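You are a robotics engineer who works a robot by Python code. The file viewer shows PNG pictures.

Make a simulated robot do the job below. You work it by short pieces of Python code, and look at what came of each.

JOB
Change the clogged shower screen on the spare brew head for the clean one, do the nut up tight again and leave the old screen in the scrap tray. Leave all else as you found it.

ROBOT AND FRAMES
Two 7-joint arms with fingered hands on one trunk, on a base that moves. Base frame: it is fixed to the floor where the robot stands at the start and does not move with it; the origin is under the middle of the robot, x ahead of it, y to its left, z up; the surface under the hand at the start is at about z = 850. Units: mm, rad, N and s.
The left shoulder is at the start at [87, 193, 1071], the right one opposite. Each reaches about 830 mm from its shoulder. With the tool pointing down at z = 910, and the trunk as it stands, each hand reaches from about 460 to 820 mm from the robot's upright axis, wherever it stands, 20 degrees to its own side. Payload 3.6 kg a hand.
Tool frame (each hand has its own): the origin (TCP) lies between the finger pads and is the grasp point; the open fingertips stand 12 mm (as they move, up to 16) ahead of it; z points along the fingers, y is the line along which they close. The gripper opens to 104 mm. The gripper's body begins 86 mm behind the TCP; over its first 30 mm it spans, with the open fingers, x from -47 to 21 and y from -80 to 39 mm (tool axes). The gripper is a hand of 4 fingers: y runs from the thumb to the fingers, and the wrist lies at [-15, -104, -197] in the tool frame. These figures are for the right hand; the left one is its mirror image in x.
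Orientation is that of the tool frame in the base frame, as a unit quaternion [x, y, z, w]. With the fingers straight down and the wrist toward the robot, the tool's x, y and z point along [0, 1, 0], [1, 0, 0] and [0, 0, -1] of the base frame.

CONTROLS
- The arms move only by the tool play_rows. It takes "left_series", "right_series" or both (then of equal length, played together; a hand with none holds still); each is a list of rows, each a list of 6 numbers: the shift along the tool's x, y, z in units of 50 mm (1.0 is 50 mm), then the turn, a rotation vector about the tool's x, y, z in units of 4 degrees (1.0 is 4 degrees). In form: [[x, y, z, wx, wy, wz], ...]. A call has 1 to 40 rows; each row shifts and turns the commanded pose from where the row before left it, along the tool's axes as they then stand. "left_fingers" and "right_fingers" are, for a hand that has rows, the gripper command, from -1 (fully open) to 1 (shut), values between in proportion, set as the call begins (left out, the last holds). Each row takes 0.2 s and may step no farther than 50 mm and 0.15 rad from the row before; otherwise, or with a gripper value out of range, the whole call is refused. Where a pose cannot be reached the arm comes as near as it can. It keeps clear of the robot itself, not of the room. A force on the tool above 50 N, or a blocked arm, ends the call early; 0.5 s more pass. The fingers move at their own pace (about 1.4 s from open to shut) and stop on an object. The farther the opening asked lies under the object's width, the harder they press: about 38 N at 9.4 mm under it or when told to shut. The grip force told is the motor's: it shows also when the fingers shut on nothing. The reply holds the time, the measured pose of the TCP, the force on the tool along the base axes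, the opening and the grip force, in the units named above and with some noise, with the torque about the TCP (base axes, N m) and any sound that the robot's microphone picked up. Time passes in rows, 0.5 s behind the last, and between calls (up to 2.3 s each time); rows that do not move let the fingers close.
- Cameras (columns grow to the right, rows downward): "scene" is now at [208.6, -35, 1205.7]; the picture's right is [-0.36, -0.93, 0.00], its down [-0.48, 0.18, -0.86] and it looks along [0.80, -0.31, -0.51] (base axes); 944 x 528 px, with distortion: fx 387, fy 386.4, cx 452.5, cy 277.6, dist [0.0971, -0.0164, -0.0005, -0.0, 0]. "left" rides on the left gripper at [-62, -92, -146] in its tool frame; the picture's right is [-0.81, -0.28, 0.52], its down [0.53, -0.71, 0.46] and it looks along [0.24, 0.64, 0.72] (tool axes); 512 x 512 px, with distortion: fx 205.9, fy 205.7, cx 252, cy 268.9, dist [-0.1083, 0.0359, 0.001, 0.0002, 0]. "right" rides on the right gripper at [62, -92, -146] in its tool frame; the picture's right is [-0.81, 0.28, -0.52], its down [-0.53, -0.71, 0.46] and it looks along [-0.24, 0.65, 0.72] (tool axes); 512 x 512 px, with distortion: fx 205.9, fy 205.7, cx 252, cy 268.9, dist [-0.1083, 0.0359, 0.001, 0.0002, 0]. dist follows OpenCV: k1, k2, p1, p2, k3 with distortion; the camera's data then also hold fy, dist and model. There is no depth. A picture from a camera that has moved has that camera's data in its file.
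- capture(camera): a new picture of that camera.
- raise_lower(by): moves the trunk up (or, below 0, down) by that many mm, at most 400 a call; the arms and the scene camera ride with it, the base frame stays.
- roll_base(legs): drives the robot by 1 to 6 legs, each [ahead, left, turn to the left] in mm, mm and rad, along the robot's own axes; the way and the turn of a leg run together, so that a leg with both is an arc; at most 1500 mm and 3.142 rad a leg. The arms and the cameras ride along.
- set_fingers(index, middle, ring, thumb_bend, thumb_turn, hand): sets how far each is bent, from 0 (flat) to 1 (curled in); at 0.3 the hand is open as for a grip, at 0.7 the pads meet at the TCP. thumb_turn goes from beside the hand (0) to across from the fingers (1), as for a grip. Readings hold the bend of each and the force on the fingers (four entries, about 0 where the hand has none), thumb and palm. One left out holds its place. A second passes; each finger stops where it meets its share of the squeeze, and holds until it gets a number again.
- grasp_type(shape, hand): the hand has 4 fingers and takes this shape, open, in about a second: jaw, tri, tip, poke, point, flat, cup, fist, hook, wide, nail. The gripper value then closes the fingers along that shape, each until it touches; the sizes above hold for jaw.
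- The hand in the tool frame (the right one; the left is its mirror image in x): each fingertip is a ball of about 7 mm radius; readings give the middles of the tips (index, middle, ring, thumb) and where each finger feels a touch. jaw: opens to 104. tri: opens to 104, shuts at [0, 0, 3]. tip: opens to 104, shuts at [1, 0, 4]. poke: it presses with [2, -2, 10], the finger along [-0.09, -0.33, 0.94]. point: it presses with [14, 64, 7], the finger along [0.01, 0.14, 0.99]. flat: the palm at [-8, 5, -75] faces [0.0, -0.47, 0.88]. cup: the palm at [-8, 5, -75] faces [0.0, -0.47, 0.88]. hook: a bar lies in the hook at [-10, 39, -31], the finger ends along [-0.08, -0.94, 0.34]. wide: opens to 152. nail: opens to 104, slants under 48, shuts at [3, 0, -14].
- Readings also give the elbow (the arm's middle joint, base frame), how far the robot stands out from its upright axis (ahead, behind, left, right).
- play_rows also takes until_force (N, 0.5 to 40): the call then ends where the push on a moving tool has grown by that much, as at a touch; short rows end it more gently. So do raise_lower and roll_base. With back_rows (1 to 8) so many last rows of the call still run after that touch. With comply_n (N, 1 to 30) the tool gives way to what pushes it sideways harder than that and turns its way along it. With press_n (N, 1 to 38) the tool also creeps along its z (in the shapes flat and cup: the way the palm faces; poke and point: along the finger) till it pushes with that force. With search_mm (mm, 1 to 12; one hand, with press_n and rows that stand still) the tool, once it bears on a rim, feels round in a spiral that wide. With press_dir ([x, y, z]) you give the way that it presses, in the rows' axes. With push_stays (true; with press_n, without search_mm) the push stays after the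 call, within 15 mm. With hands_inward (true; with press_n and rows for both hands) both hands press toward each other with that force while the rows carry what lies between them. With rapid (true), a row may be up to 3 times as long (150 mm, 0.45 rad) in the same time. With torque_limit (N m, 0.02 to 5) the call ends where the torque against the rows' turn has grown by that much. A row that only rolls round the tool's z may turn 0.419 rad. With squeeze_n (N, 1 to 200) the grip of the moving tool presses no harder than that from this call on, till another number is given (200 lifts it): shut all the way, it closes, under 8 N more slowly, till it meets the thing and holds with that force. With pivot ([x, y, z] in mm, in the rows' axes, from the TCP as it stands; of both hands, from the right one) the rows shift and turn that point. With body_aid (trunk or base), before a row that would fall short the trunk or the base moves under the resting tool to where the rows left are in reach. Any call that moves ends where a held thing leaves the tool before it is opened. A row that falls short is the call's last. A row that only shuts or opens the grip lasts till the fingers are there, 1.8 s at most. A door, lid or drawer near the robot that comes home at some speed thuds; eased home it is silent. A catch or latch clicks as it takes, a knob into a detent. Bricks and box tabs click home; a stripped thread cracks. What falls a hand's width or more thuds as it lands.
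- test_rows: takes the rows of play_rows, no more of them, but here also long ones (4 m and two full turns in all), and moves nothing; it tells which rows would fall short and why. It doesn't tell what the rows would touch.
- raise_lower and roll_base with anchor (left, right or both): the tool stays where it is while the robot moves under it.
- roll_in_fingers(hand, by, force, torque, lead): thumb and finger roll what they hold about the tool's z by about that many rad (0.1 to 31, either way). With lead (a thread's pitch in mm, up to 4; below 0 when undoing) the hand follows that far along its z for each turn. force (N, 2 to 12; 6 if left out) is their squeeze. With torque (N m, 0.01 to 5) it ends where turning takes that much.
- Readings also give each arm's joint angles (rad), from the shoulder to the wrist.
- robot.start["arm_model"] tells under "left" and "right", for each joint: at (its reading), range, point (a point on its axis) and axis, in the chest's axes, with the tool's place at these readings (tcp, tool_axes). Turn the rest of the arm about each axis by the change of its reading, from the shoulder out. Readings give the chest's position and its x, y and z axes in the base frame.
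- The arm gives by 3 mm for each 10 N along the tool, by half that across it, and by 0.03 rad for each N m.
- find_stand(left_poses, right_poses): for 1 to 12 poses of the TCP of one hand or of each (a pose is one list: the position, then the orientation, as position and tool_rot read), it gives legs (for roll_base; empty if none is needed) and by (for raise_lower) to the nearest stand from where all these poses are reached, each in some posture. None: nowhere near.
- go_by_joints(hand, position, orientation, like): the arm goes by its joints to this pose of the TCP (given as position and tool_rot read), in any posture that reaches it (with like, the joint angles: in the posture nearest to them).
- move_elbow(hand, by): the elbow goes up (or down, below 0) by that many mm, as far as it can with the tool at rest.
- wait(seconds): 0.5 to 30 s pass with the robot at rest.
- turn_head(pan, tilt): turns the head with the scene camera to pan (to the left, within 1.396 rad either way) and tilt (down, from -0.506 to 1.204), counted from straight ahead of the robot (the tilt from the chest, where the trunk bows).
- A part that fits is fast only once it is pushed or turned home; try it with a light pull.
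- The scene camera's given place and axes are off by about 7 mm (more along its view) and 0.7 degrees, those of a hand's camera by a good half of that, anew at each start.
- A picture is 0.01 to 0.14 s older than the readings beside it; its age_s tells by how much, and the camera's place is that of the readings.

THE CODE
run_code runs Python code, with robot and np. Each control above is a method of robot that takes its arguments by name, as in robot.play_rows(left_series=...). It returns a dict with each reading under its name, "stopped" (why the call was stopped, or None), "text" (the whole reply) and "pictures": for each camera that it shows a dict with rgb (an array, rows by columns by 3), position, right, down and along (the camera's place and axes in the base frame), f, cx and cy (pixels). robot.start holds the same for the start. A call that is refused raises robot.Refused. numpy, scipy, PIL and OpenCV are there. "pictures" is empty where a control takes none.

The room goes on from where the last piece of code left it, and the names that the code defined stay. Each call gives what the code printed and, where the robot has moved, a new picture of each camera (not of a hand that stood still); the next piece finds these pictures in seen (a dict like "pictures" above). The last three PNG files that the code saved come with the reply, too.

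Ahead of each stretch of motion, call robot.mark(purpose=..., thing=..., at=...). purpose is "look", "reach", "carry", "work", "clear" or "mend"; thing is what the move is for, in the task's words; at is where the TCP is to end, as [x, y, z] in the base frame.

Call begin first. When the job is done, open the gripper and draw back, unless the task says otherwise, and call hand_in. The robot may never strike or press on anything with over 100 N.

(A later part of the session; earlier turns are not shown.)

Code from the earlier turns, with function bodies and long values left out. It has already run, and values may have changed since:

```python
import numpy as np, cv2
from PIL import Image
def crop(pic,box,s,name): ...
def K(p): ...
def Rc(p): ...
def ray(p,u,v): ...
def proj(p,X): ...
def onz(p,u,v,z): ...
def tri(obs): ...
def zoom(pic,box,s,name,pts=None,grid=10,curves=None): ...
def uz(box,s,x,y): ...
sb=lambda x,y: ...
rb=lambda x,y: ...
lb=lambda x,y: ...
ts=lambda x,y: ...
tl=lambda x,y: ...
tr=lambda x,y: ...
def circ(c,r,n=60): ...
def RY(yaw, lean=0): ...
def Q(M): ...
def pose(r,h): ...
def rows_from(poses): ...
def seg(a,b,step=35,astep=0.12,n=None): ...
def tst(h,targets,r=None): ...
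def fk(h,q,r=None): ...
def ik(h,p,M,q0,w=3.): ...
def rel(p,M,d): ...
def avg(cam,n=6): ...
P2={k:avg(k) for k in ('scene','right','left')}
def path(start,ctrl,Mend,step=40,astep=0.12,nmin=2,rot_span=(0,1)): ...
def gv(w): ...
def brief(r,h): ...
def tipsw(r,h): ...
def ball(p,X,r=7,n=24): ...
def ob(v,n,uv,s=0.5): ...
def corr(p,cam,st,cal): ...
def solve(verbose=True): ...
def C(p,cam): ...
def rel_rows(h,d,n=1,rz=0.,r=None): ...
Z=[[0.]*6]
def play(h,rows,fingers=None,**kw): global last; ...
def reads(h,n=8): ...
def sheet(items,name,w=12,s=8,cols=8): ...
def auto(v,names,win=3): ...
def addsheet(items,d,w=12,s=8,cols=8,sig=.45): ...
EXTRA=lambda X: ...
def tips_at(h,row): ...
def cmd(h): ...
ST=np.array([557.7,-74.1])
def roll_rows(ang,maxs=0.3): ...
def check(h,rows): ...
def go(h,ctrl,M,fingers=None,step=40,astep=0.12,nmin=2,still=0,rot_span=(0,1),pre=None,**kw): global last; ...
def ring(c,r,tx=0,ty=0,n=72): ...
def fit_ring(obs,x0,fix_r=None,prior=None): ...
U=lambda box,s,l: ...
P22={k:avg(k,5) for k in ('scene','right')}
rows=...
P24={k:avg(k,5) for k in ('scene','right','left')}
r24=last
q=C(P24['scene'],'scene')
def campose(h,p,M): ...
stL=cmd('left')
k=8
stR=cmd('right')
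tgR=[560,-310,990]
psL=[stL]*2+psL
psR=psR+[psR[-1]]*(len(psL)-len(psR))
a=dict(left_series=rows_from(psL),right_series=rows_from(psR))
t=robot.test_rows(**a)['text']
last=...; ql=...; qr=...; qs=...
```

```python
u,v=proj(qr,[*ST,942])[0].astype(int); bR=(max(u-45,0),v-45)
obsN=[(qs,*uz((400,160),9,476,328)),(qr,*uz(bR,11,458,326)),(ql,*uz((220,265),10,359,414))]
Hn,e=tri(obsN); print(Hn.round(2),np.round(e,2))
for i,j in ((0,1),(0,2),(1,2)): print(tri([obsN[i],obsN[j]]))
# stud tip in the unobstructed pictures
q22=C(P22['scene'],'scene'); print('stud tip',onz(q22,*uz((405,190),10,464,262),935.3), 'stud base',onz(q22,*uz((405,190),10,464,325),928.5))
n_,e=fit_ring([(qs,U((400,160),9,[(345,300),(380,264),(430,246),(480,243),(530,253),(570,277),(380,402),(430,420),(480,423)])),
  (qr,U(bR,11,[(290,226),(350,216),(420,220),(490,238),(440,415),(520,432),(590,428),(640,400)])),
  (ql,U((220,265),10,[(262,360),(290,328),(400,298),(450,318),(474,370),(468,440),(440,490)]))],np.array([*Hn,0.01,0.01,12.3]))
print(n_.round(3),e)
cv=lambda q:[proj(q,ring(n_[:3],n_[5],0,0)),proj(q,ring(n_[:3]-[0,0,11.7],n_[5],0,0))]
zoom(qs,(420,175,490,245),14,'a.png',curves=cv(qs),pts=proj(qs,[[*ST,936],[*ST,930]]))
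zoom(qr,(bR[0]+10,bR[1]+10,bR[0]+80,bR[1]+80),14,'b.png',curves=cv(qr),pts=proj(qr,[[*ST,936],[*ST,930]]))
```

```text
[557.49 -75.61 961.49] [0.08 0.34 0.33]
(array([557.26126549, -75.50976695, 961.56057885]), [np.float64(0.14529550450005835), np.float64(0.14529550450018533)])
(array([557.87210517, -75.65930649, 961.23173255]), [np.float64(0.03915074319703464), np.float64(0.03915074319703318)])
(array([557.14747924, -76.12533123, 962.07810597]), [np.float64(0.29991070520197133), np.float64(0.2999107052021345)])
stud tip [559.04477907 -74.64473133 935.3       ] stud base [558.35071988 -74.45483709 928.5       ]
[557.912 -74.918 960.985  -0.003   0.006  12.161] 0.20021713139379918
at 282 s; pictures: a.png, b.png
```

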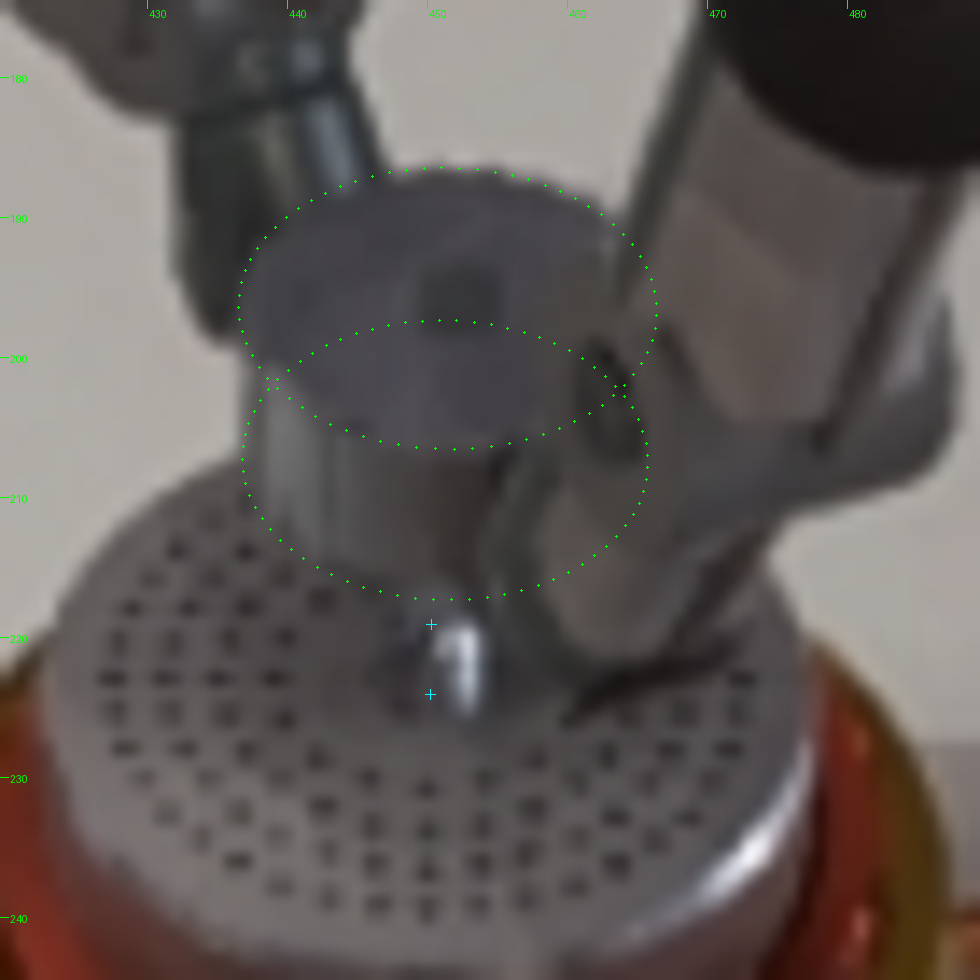

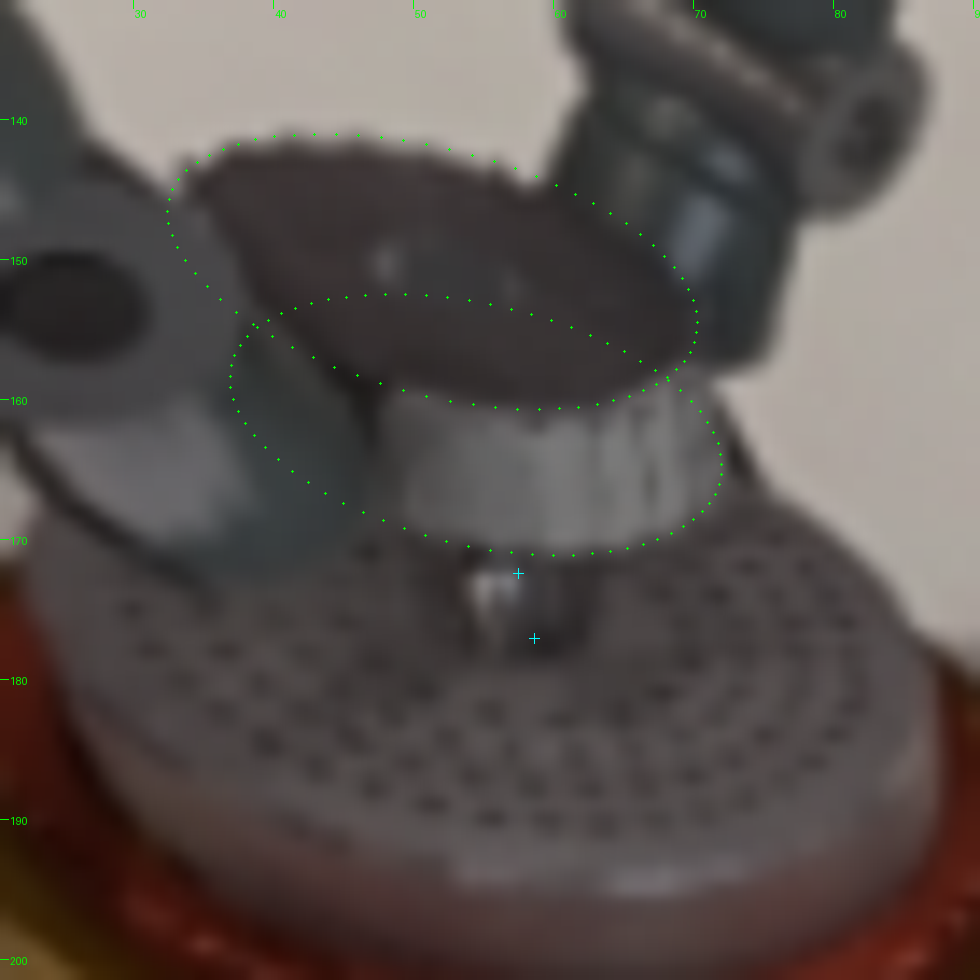

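```python
rows=rel_rows('left',[0,1.0,-2.5],1)
for d in (2.5,2,1.5,1.2,1,1,1): rows+=rel_rows('left',[0,0,-d],1)
play('left',rows,until_force=2.5); print(last.get('left_touch'))
def nutview(top):
    Pp={k:avg(k,5) for k in ('scene','right')}
    qs,qr=C(Pp['scene'],'scene'),C(Pp['right'],'right')
    cv=lambda q:[proj(q,circ([*ST,top],12.3)),proj(q,circ([*ST,top-11.7],12.3)),proj(q,circ([*ST,930],23.7))]
    a=zoom(qs,(415,180,490,255),11,'a.png',curves=cv(qs)); b=zoom(qr,(18,135,93,210),11,'a.png',curves=cv(qr))
    Image.fromarray(np.hstack([np.array(a),np.array(b)])).save('a.png'); return Pp
P26=nutview(951.5)
```

```text
left t 283.6 stop stopped in row 7 (left hand): the force on the tool changed by as much as was asked; the commanded pose now lies on the row's line, as far along as the tool got pos [557.  -72.7 948.2] yaw 15.2 z [ 0.003  0.    -1.   ] F [0.3, -0.2, 1.2] T [0.03, 0.04, 0.01] w 22.9 gf 12.3
   tips [[-1.3, 15.9, 3.2], [8.0, -2.8, -58.2], [24.8, -4.6, -66.3], [-0.3, -17.9, 3.0]] ff [10.4, 0.0, 0.0, 0.0, 10.5, 0.1] q [2.56, -0.042, -1.623, 1.878, 1.386, -1.752, 2.142]
    ["left joints allow a turn about the tool's z of: [4.538, -1.396]", "stopped in row 7 (left hand): the force on the tool changed by as much as was asked; the commanded pose now lies on the row's line, as far along as the tool got"]
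[[-1.1, 12.0, 2.7], None, None, [-0.1, -13.1, 3.1]]
at 284 s; pictures: scene, left, a.png
```

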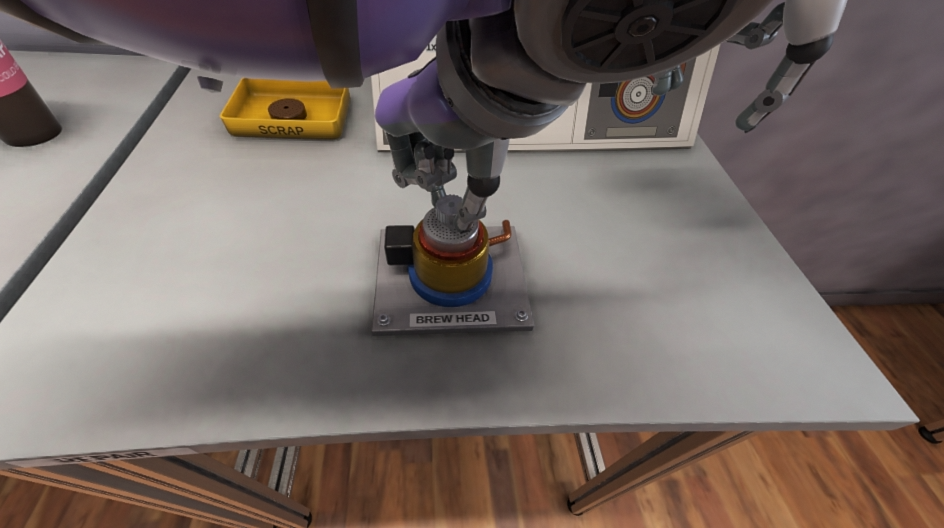

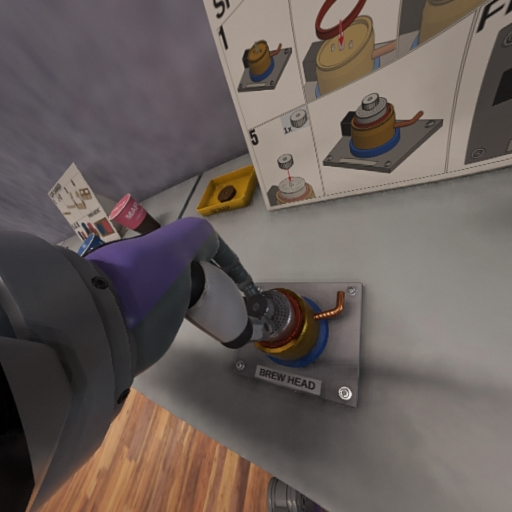

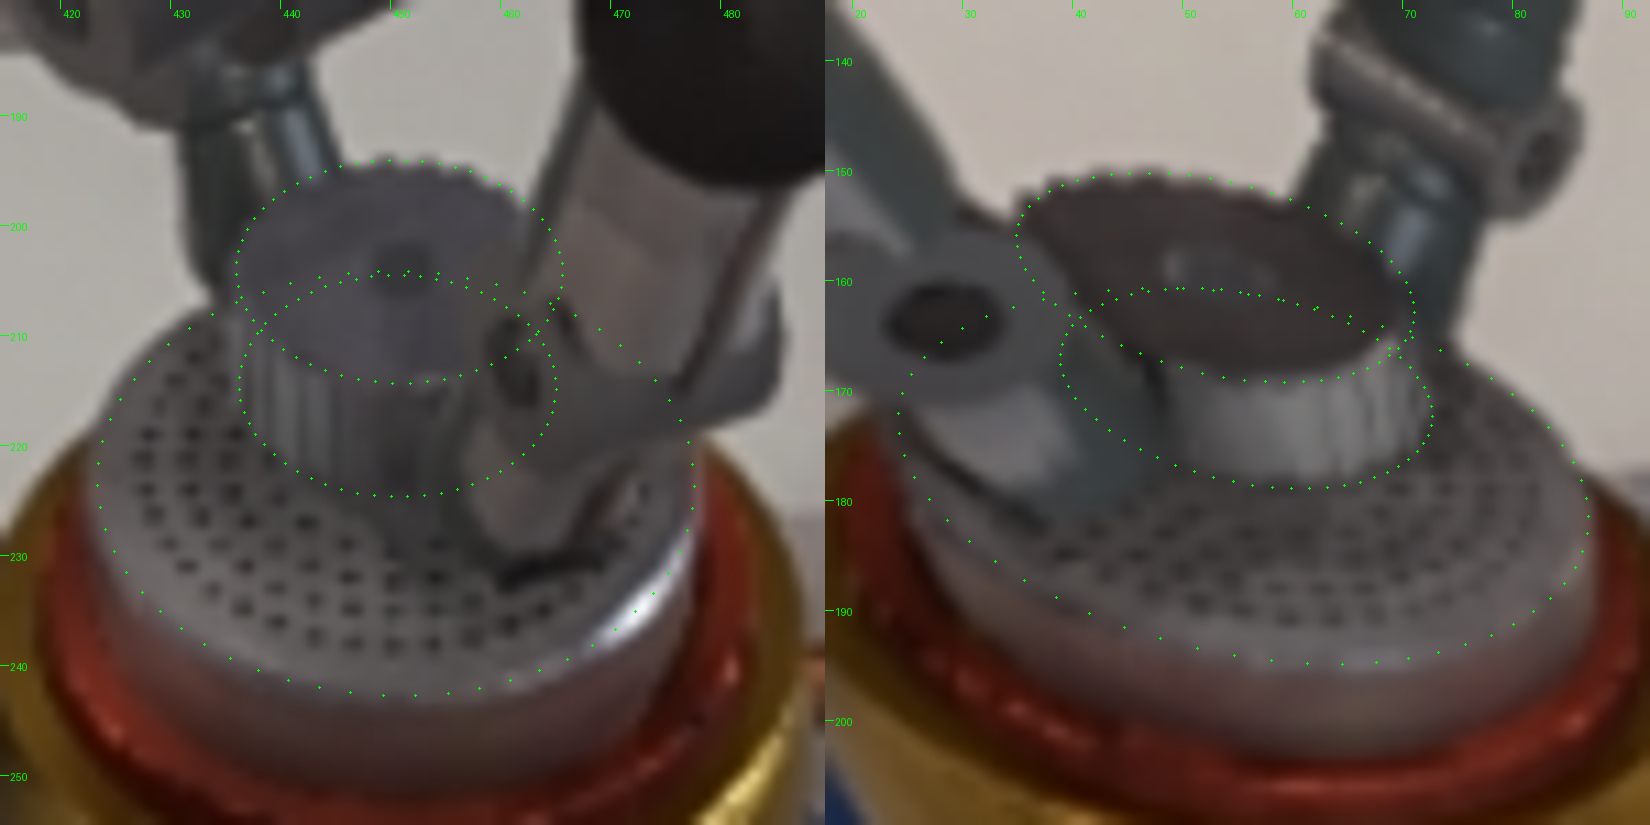

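```python
robot.mark(purpose='work',thing='nut',at=[*ST,944.5])
rows=roll_rows(np.radians(150),0.145); print(len(rows))
t=robot.test_rows(left_series=rows)['text']; print(t[:100])
play('left',rows,press_n=3,pivot=[-0.9,-0.2,0],torque_limit=0.1); print(last.get('left_touch'))
P27=nutview(951.5)
```

```text
22
every row is in reach
left fingertips at the last pose, as now bent (base frame): [[545.0, -84.0, 94
left t 288.5 stop None pos [558.9 -74.  948.5] yaw -135.0 z [-0.005 -0.002 -1.   ] F [-0.1, -0.3, 3.4] T [-0.07, -0.03, 0.0] w 21.8 gf 11.7
   tips [[0.1, 16.7, 3.2], [8.0, -2.8, -58.2], [24.8, -4.6, -66.3], [0.1, -17.0, 2.2]] ff [10.8, 0.0, 0.0, 0.1, 10.8, 0.0] q [2.133, 0.122, -1.274, 1.424, 2.049, -1.517, -1.004]
    ["left joints allow a turn about the tool's z of: [1.571, -4.014]"]
[[-1.0, 11.8, 3.4], None, None, [-0.1, -12.0, 2.8]]
at 289 s; pictures: scene, left, a.png
```

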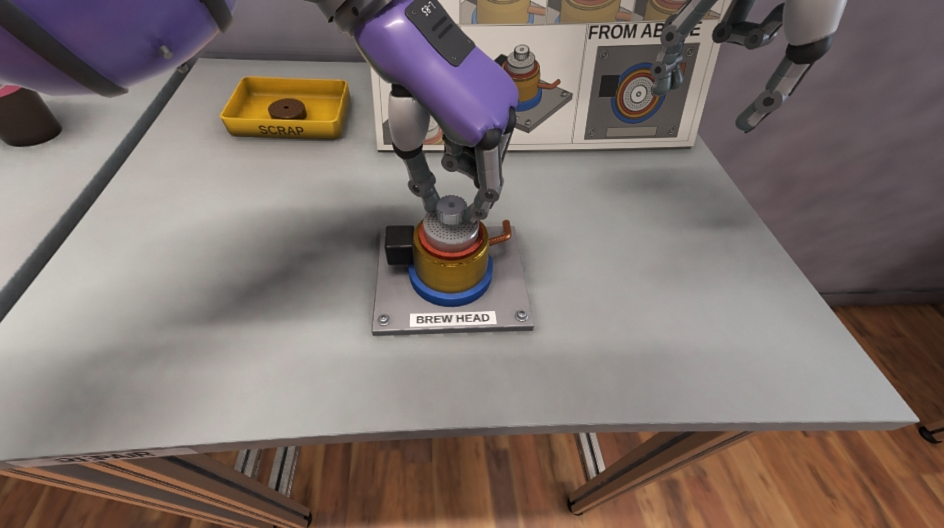

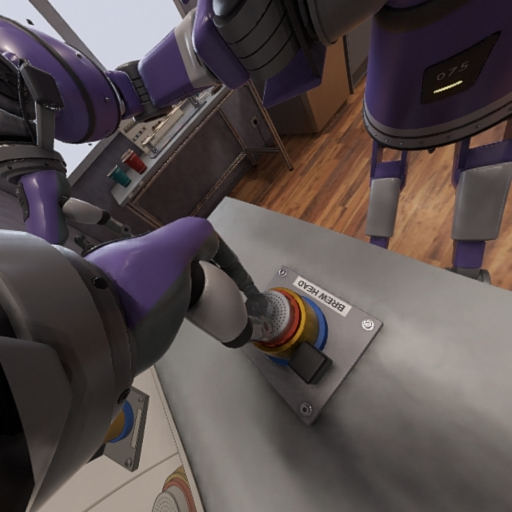

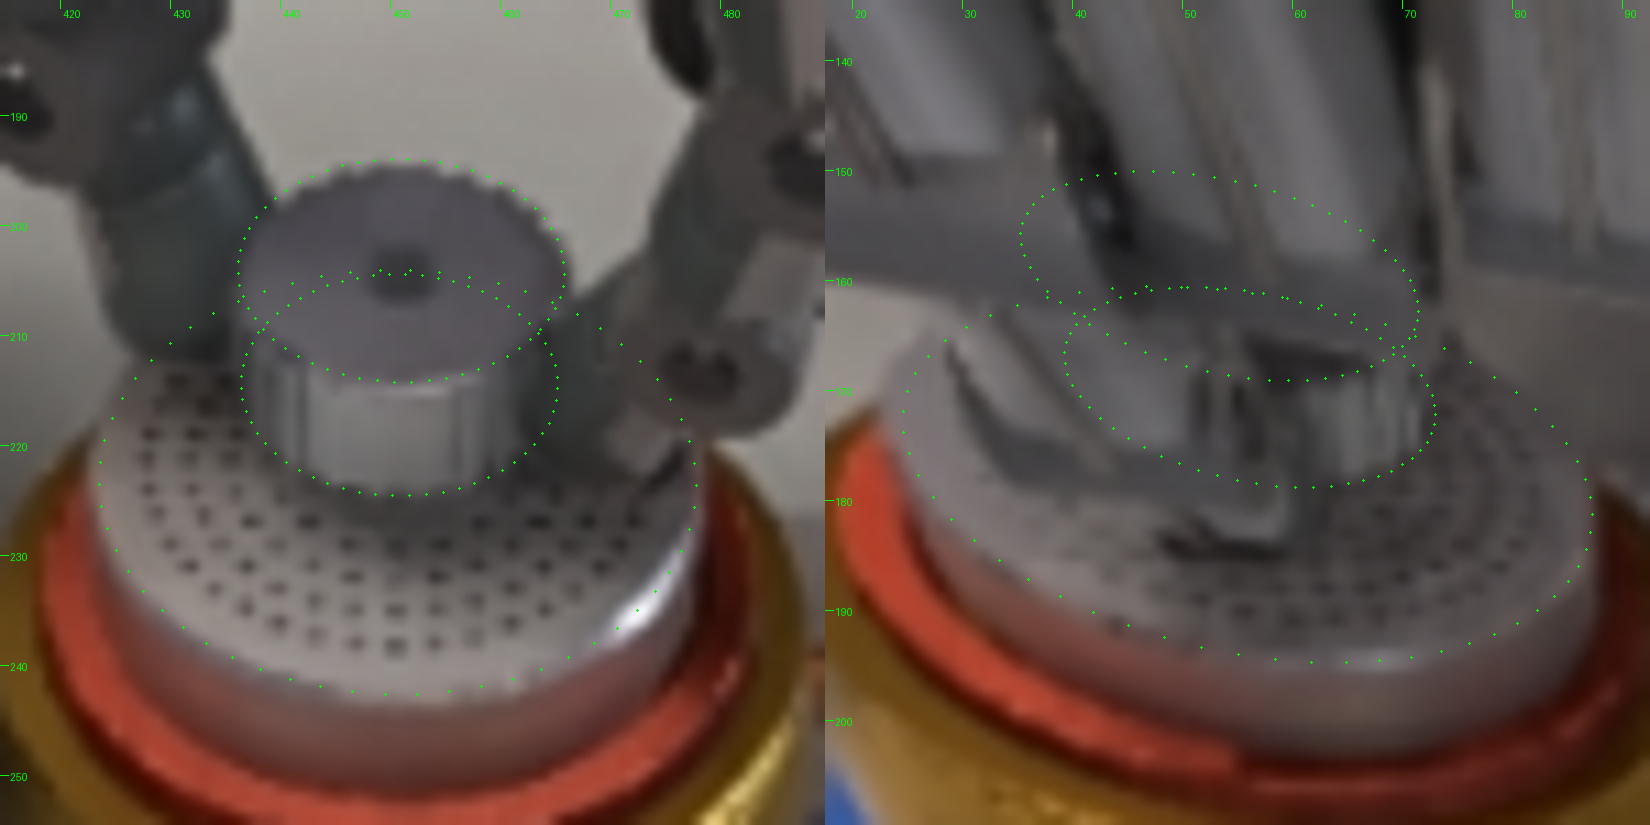

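```python
play('left',rel_rows('left',[0,0,2.6],2)+Z*2); print(last.get('left_mean force'),last.get('left_touch'))
P28=nutview(951.5)
```

```text
left t 289.4 stop None pos [557.4 -76.  948.3] yaw -134.9 z [-0.005 -0.002 -1.   ] F [0.9, 2.5, -2.0] T [-0.01, 0.01, 0.03] w 21.4 gf 11.9
   tips [[0.0, 16.5, 3.3], [8.0, -2.8, -58.2], [24.8, -4.6, -66.3], [0.1, -17.0, 2.2]] ff [9.4, 0.0, 0.0, 0.0, 11.3, 0.1] q [2.133, 0.12, -1.272, 1.424, 2.049, -1.517, -1.0]
    ["left joints allow a turn about the tool's z of: [1.571, -4.014]"]
[-0.06, 1.74, -0.97] [[-1.0, 12.3, 2.7], None, None, [-0.7, -12.1, 3.6]]
at 289 s; pictures: scene, a.png
```

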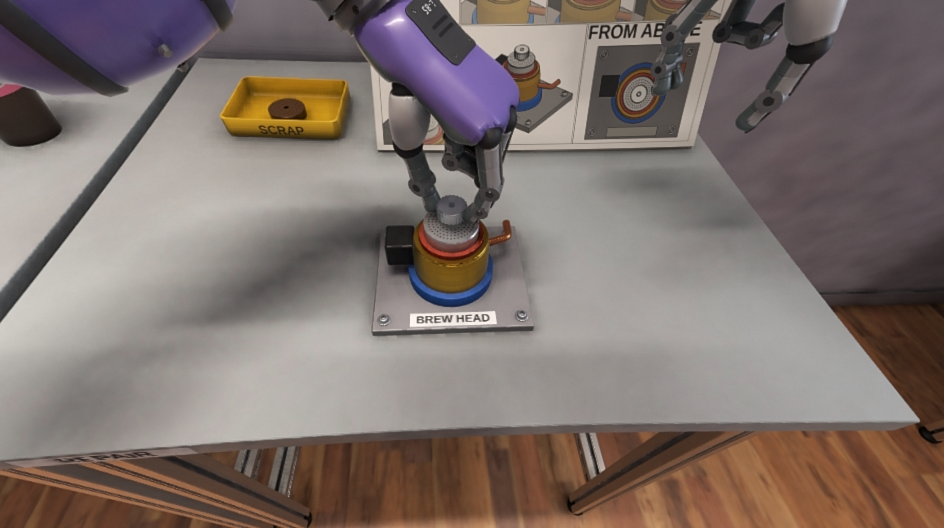

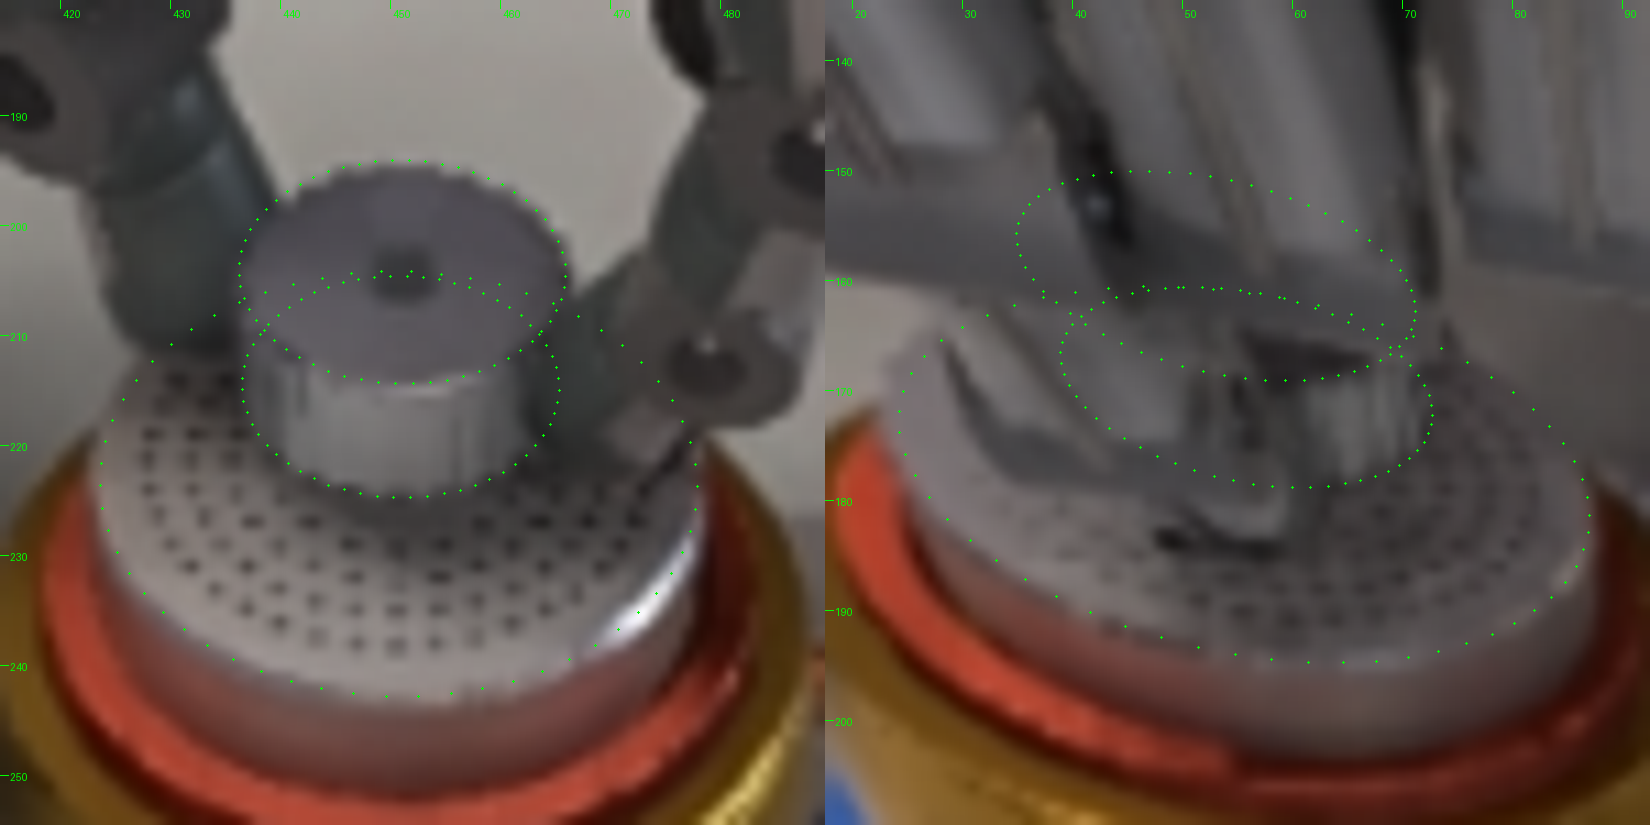

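```python
turned=0.
def stroke(ang=165,y0=30,sq=12,tl=0.08,ms=0.28):
    global last,turned
    pc,Mc=cmd('left'); yaw=np.degrees(np.arctan2(Mc[1,1],Mc[0,1]))
    z=951.3-turned/360-2.9
    rows=Z+rows_from([(pc,Mc),(np.array([*ST,z]),RY(yaw+4))])+roll_rows(np.radians(-(y0-yaw-4)),0.36)
    fw=roll_rows(np.radians(ang),ms)
    if not check('left',rows): return False
    last=robot.play_rows(left_series=rows,left_fingers=gv(38))
    p=pose(last,'left')[0]
    if last['stopped'] or np.linalg.norm(p-[*ST,z])>3.2: brief(last,'left'); return False
    last=robot.play_rows(left_series=Z*3+fw,left_fingers=1,squeeze_n=sq,torque_limit=tl)
    p,M=pose(last,'left'); y1=np.degrees(np.arctan2(M[1,1],M[0,1])); turned+=y0-y1
    print('turned %.0f'%turned,'t',last['clock'],p,'yaw %.0f'%y1,'F',last['left_contact_force'],'Tz',last['left_wrist_torque'][2],'w',last['left_width'],last['left_touch'],last['stopped'])
    return not last['stopped'] and 17<last['left_width']<25
for i in range(4):
    if not stroke(): break
P29=nutview(951.3-turned/360)
```

```text
turned 165 t 297.9 [557.1 -73.9 948.8] yaw -135 F [1.4, 1.3, 0.7] Tz 0.05 w 20.9 [[0.9, 13.1, 2.8], None, None, [-1.4, -11.3, 3.2]] None
turned 330 t 306.5 [557.5 -74.5 947.7] yaw -135 F [0.1, -0.7, -0.1] Tz 0.05 w 18.2 [[-0.2, 12.9, 4.3], None, None, [-0.6, -11.0, 2.6]] None
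turned 495 t 315.1 [557.4 -74.6 947.4] yaw -135 F [-0.7, 0.2, -0.3] Tz -0.01 w 22.0 [[0.6, 13.0, 3.8], None, None, [-1.3, -11.8, 2.5]] None
turned 660 t 323.4 [557.4 -74.1 946.8] yaw -135 F [-2.0, 0.0, -0.5] Tz 0.04 w 18.1 [[-1.3, 12.4, 3.9], None, None, [-0.4, -12.0, 2.6]] None
at 323 s; pictures: scene, left, a.png
```

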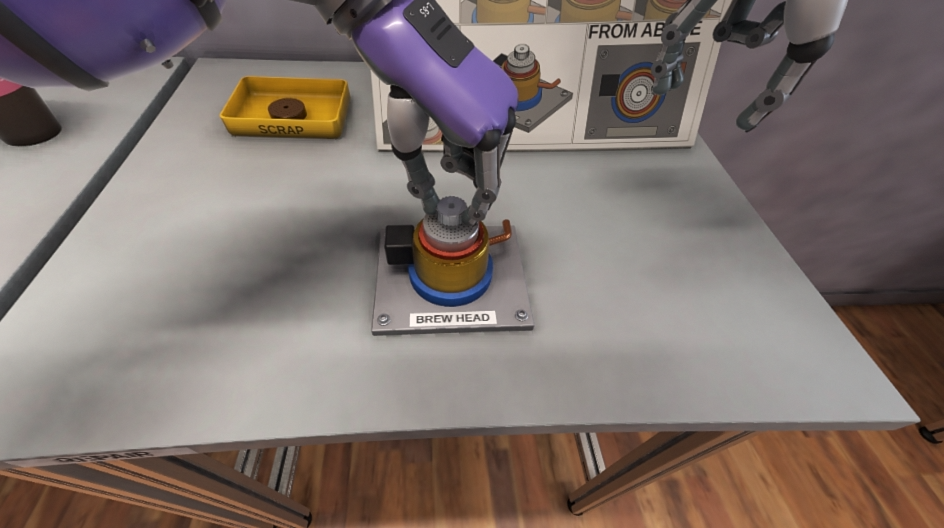

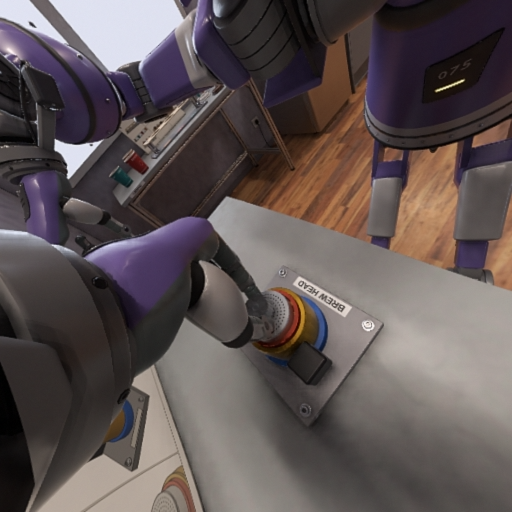

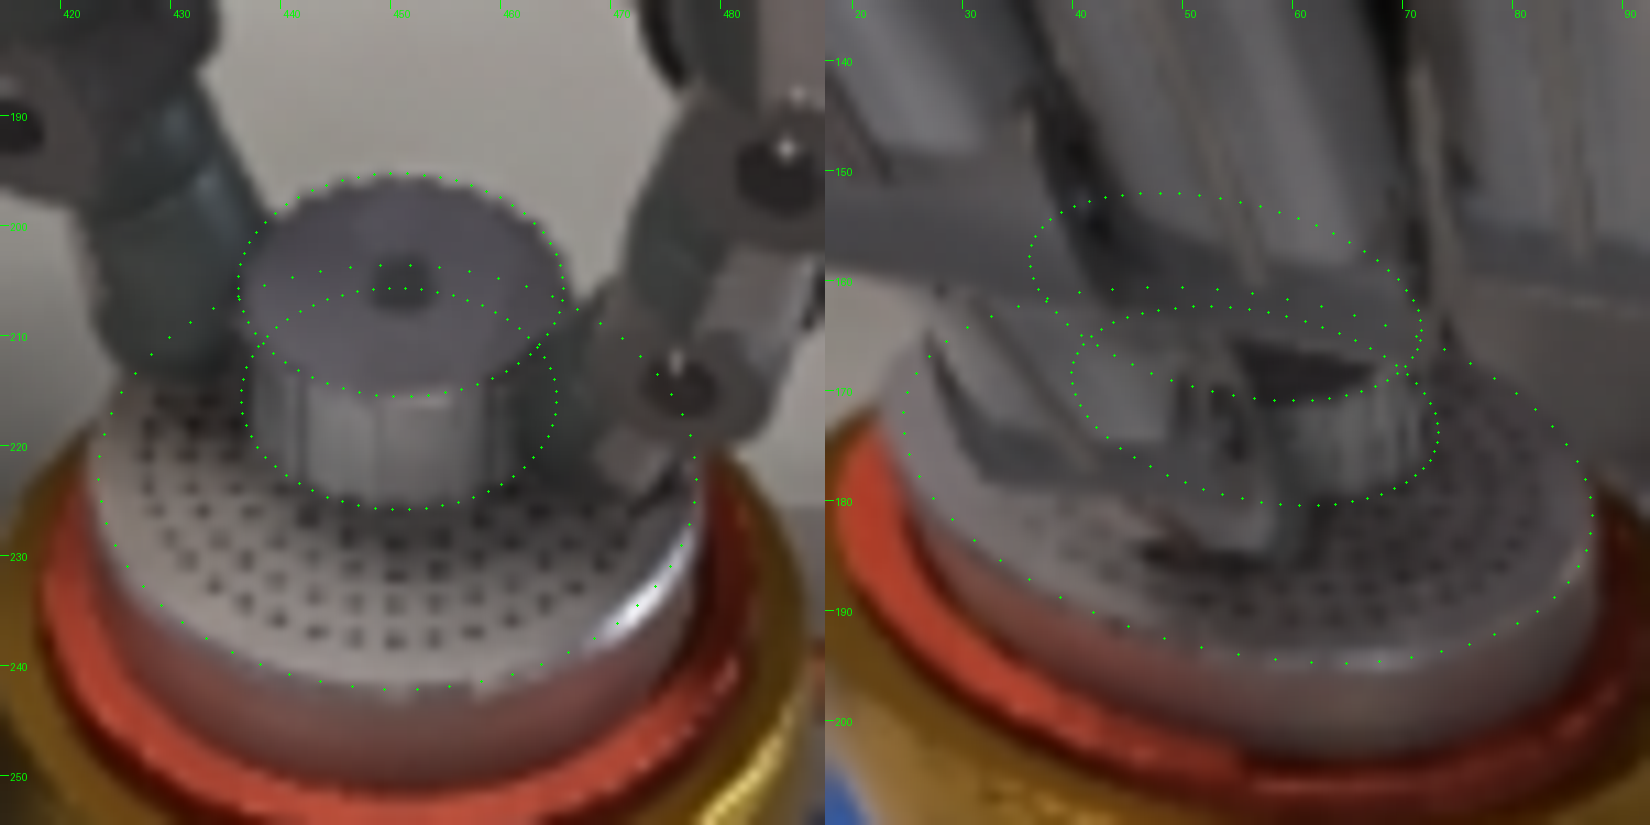

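```python
for i in range(5):
    if not stroke(): break
P30=nutview(951.3-turned/360)
```

```text
turned 825 t 331.6 [556.9 -75.1 946.2] yaw -135 F [-1.8, -0.8, 0.6] Tz -0.01 w 18.4 [[0.7, 11.5, 3.4], None, None, [-1.0, -12.9, 2.9]] None
turned 990 t 339.8 [556.5 -74.8 945.3] yaw -135 F [-2.6, -1.4, 0.0] Tz -0.03 w 20.8 [[-1.1, 11.9, 3.8], None, None, [0.0, -11.4, 2.4]] None
turned 1155 t 348.2 [556.8 -74.6 945.9] yaw -135 F [-3.4, 1.3, 0.2] Tz 0.04 w 19.1 [[0.3, 13.0, 4.2], None, None, [-0.5, -11.9, 3.2]] None
turned 1320 t 356.5 [555.4 -74.9 945.9] yaw -135 F [-1.7, -4.0, 0.0] Tz -0.01 w 16.6 [[-0.9, 10.3, 5.2], None, None, [0.2, -13.4, 2.5]] None
at 356 s; pictures: scene, a.png
```

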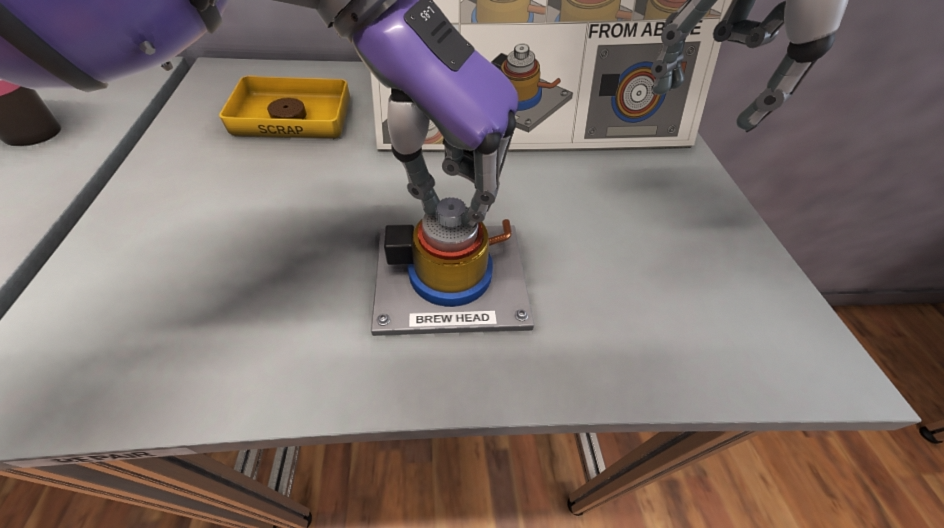

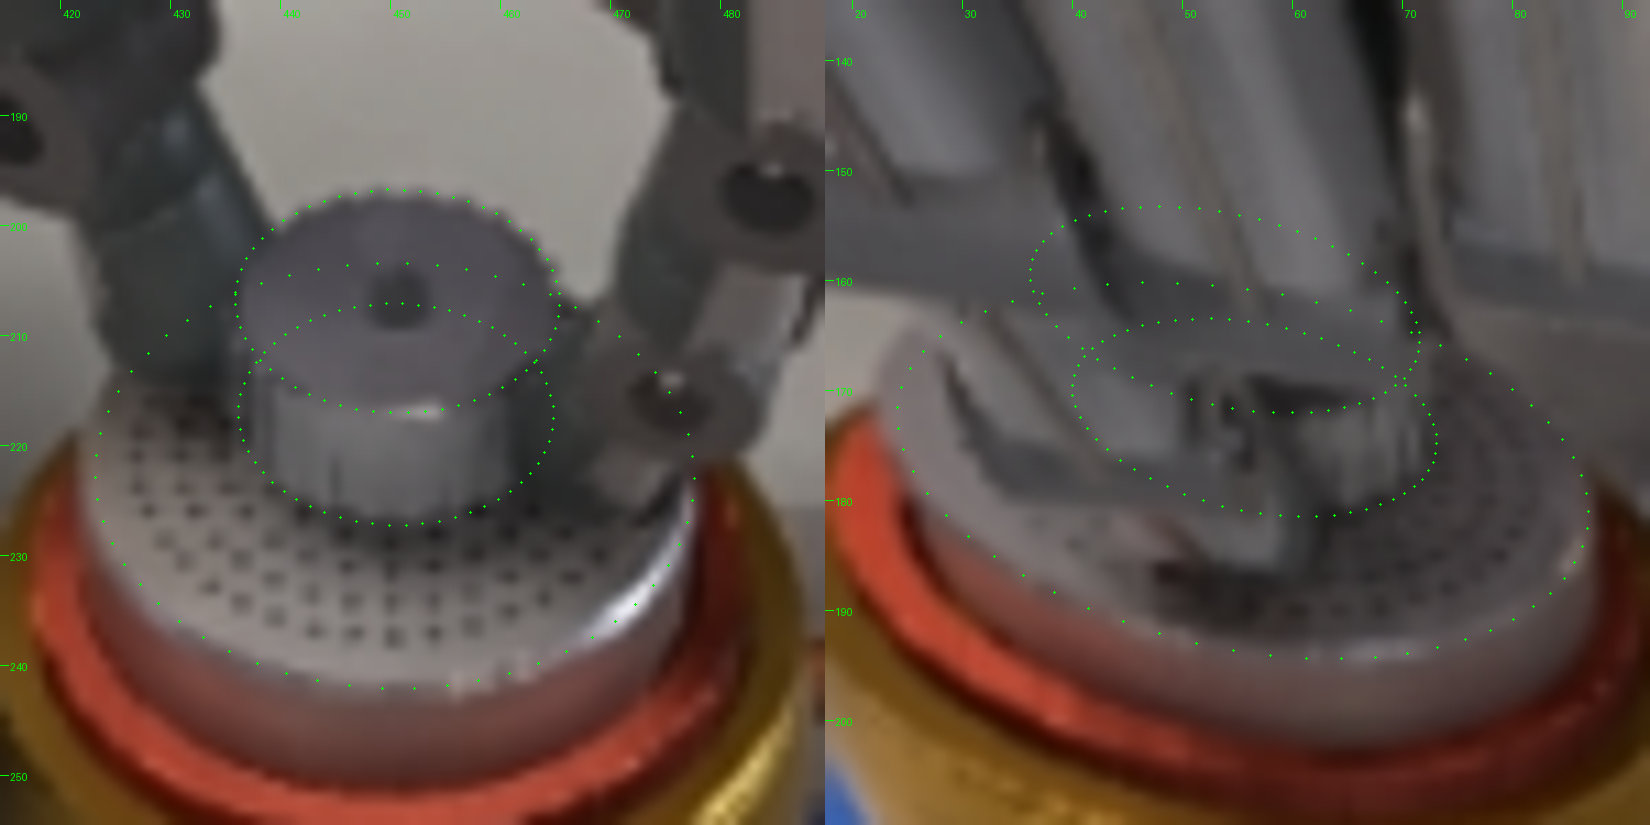

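```python
def shift(a,b,box):
    g=lambda p:cv2.cvtColor(p['rgb'],cv2.COLOR_RGB2GRAY)[box[1]:box[3],box[0]:box[2]].astype(np.float32)
    W=np.eye(2,3,dtype=np.float32)
    cv2.findTransformECC(g(a),g(b),W,cv2.MOTION_TRANSLATION,(3,100,1e-6),None,3); return W[:,2].round(2)
for nm,b in (('label',(365,305,540,340)),('tray',(215,105,350,145)),('card',(570,115,700,158)),('corner',(860,390,935,440))):
    print(nm,[shift(P2['scene'],x['scene'],b) for x in (P27,P29,P30)])
print(last['text']); print(cmd('left')[0])
```

```text
label [array([ 0.23, -0.39], dtype=float32), array([ 0.25, -0.66], dtype=float32), array([-0.  , -0.71], dtype=float32)]
tray [array([0.18, 0.38], dtype=float32), array([-0.13, -0.32], dtype=float32), array([-0.45, -0.45], dtype=float32)]
card [array([ 0.57, -0.73], dtype=float32), array([ 0.8 , -1.04], dtype=float32), array([ 0.87, -1.59], dtype=float32)]
corner [array([ 1.78, -0.29], dtype=float32), array([ 2.73, -0.43], dtype=float32), array([ 3.45, -0.37], dtype=float32)]
clock: 356.5
left_position: [555.4, -74.9, 945.9]
left_tool_rot: [0.924, -0.383, 0.0, 0.004]
left_contact_force: [-1.7, -4.0, 0.0]
left_wrist_torque: [-0.04, 0.03, -0.01]
left_width: 16.6
left_grasp_force: 11.6
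left_shape: tip
left_bend: [0.62, 1.0, 1.0, 0.61, 1.0]
left_finger forces: [13.3, 0.0, 0.0, 0.0, 10.2, 0.0]
left_fingertips: [[1.0, 16.7, 5.0], [7.1, -1.8, -57.4], [24.4, -5.3, -64.3], [-0.3, -18.0, 2.6]]
left_touch: [[-0.9, 10.3, 5.2], -, -, [0.2, -13.4, 2.5]]
left_joint angles: [2.175, 0.141, -1.339, 1.438, 2.105, -1.463, -1.025]
left_elbow: [537.2, 256.0, 1075.5]
right_position: [559.6, -311.3, 990.0]
right_tool_rot: [0.623, 0.782, 0.001, -0.001]
right_contact_force: [1.2, 0.9, 0.2]
right_wrist_torque: [0.0, 0.0, -0.02]
right_width: 59.6
right_grasp_force: 0.0
right_shape: tri
right_bend: [0.47, 0.47, 0.95, 0.47, 0.99]
right_finger forces: [0.0, 0.0, 0.1, 0.0, 0.1, 0.0]
right_fingertips: [[9.5, 37.8, 3.5], [-9.5, 36.5, 3.6], [-24.8, -7.0, -55.9], [0.2, -38.9, 2.6]]
right_joint angles: [1.763, 1.709, -0.768, 2.166, -1.475, 1.244, -2.845]
right_elbow: [210.4, -458.7, 1093.7]
left joints allow a turn about the tool's z of: [1.571, -4.014]
trunk travel left (down, up): [-299.0, 238.0]
robot x, y, heading: [137.9, 42.4, -0.001]
stands out: [572.0, 285.0, 274.0, 572.0]
chest position: [206.9, 44.7, 1079.7]
chest axes: [[0.8253, -0.0012, -0.5646], [0.0017, 1.0, 0.0002], [0.5646, -0.0011, 0.8253]]
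head pan, tilt: [-0.37, 0.92]
[557.73270654 -73.91735464 945.22525888]
at 356 s; pictures: scene
```

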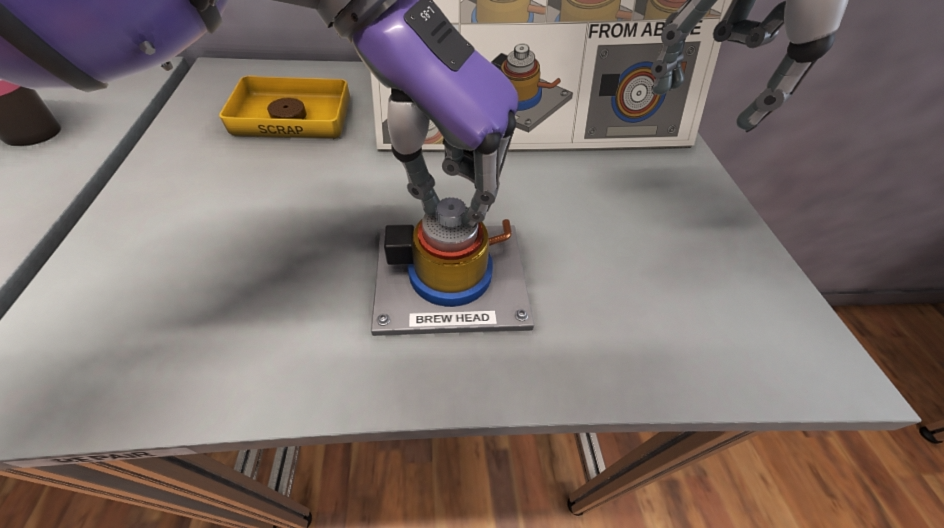

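```python
ST=np.array([557.3,-74.4])
ok=stroke()
print(ok)
if not last['stopped']:
    stroke(sq=25,tl=0.08,ms=0.12)
print(last['left_fingertips'],last['left_wrist_torque'])
P31=nutview(951.3-turned/360)
```

```text
turned 1485 t 364.9 [557.5 -75.6 942.7] yaw -135 F [-0.5, -1.7, 0.0] Tz 0.01 w 21.7 [[0.2, 12.3, 4.0], None, None, [-1.0, -13.1, 1.9]] None
True
turned 1650 t 376.1 [556.1 -74.9 944.1] yaw -135 F [0.5, 0.9, -0.1] Tz 0.01 w 16.5 [[-1.0, 11.7, 3.9], None, None, [0.6, -11.5, 4.1]] None
[[0.1, 16.2, 4.6], [8.1, -1.9, -59.2], [26.7, -4.1, -65.8], [-0.8, -16.3, 3.4]] [0.0, -0.01, 0.01]
at 376 s; pictures: scene, a.png
```

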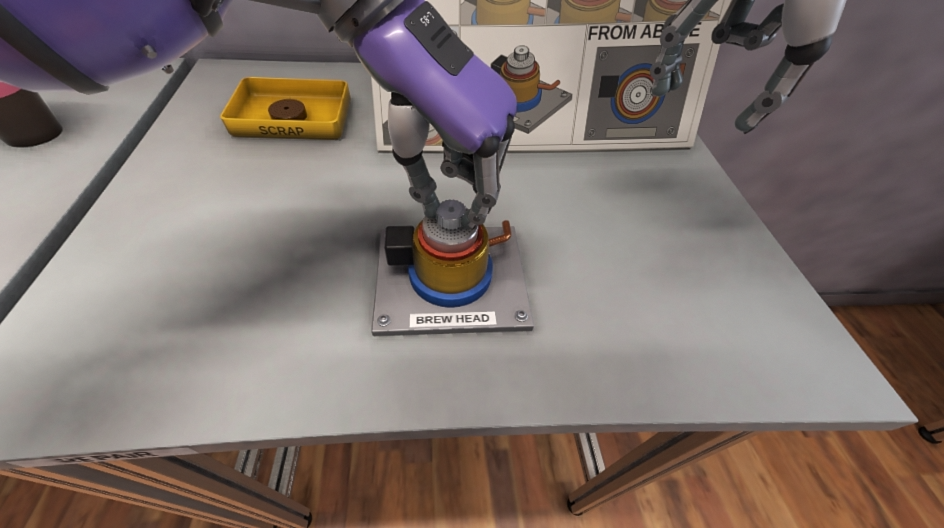

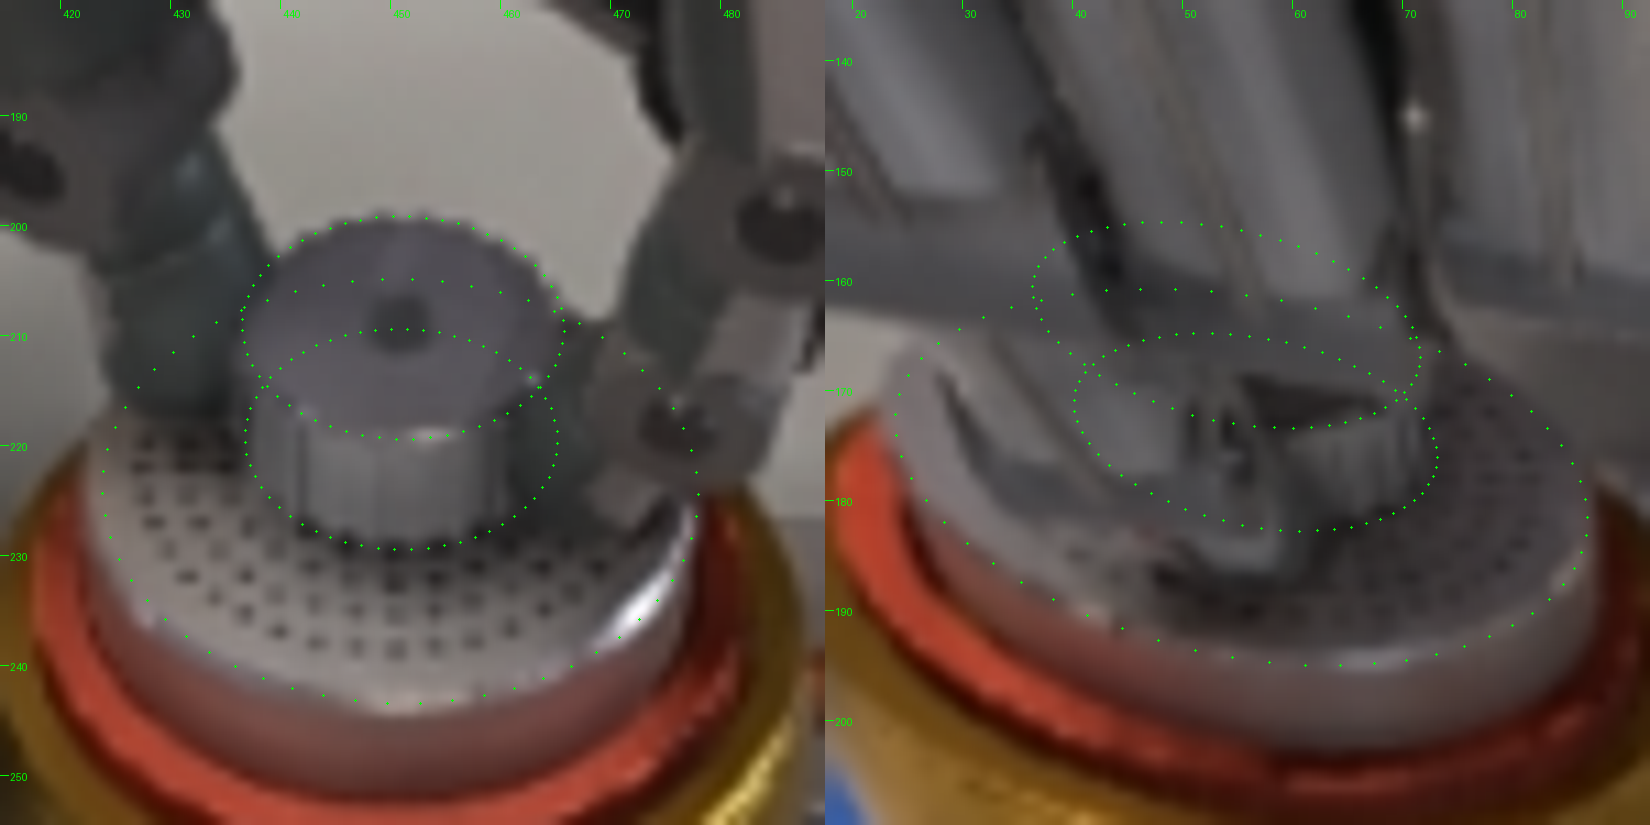

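```python
stroke(sq=30,tl=0.08,ms=0.1)
print(last['left_fingertips'],last['left_wrist_torque']); print([l for l in last['text'].split('\n') if 'sound' in l or 'heard' in l or 'crack' in l])
P32=nutview(946.7)
```

```text
turned 1728 t 387.4 [551.8 -78.3 941.7] yaw -48 F [-5.6, -1.8, 0.3] Tz 0.12 w 15.7 [[-0.1, 10.8, 4.0], None, None, [1.0, -11.0, 1.5]] stopped in row 21 (left hand): the torque grew by the amount asked; the commanded pose is now the measured one
[[-1.3, 14.6, 3.1], [7.5, -2.6, -59.1], [24.8, -3.8, -65.3], [0.8, -14.9, 1.7]] [-0.05, 0.0, 0.12]
[]
at 387 s; pictures: scene, left, a.png
```

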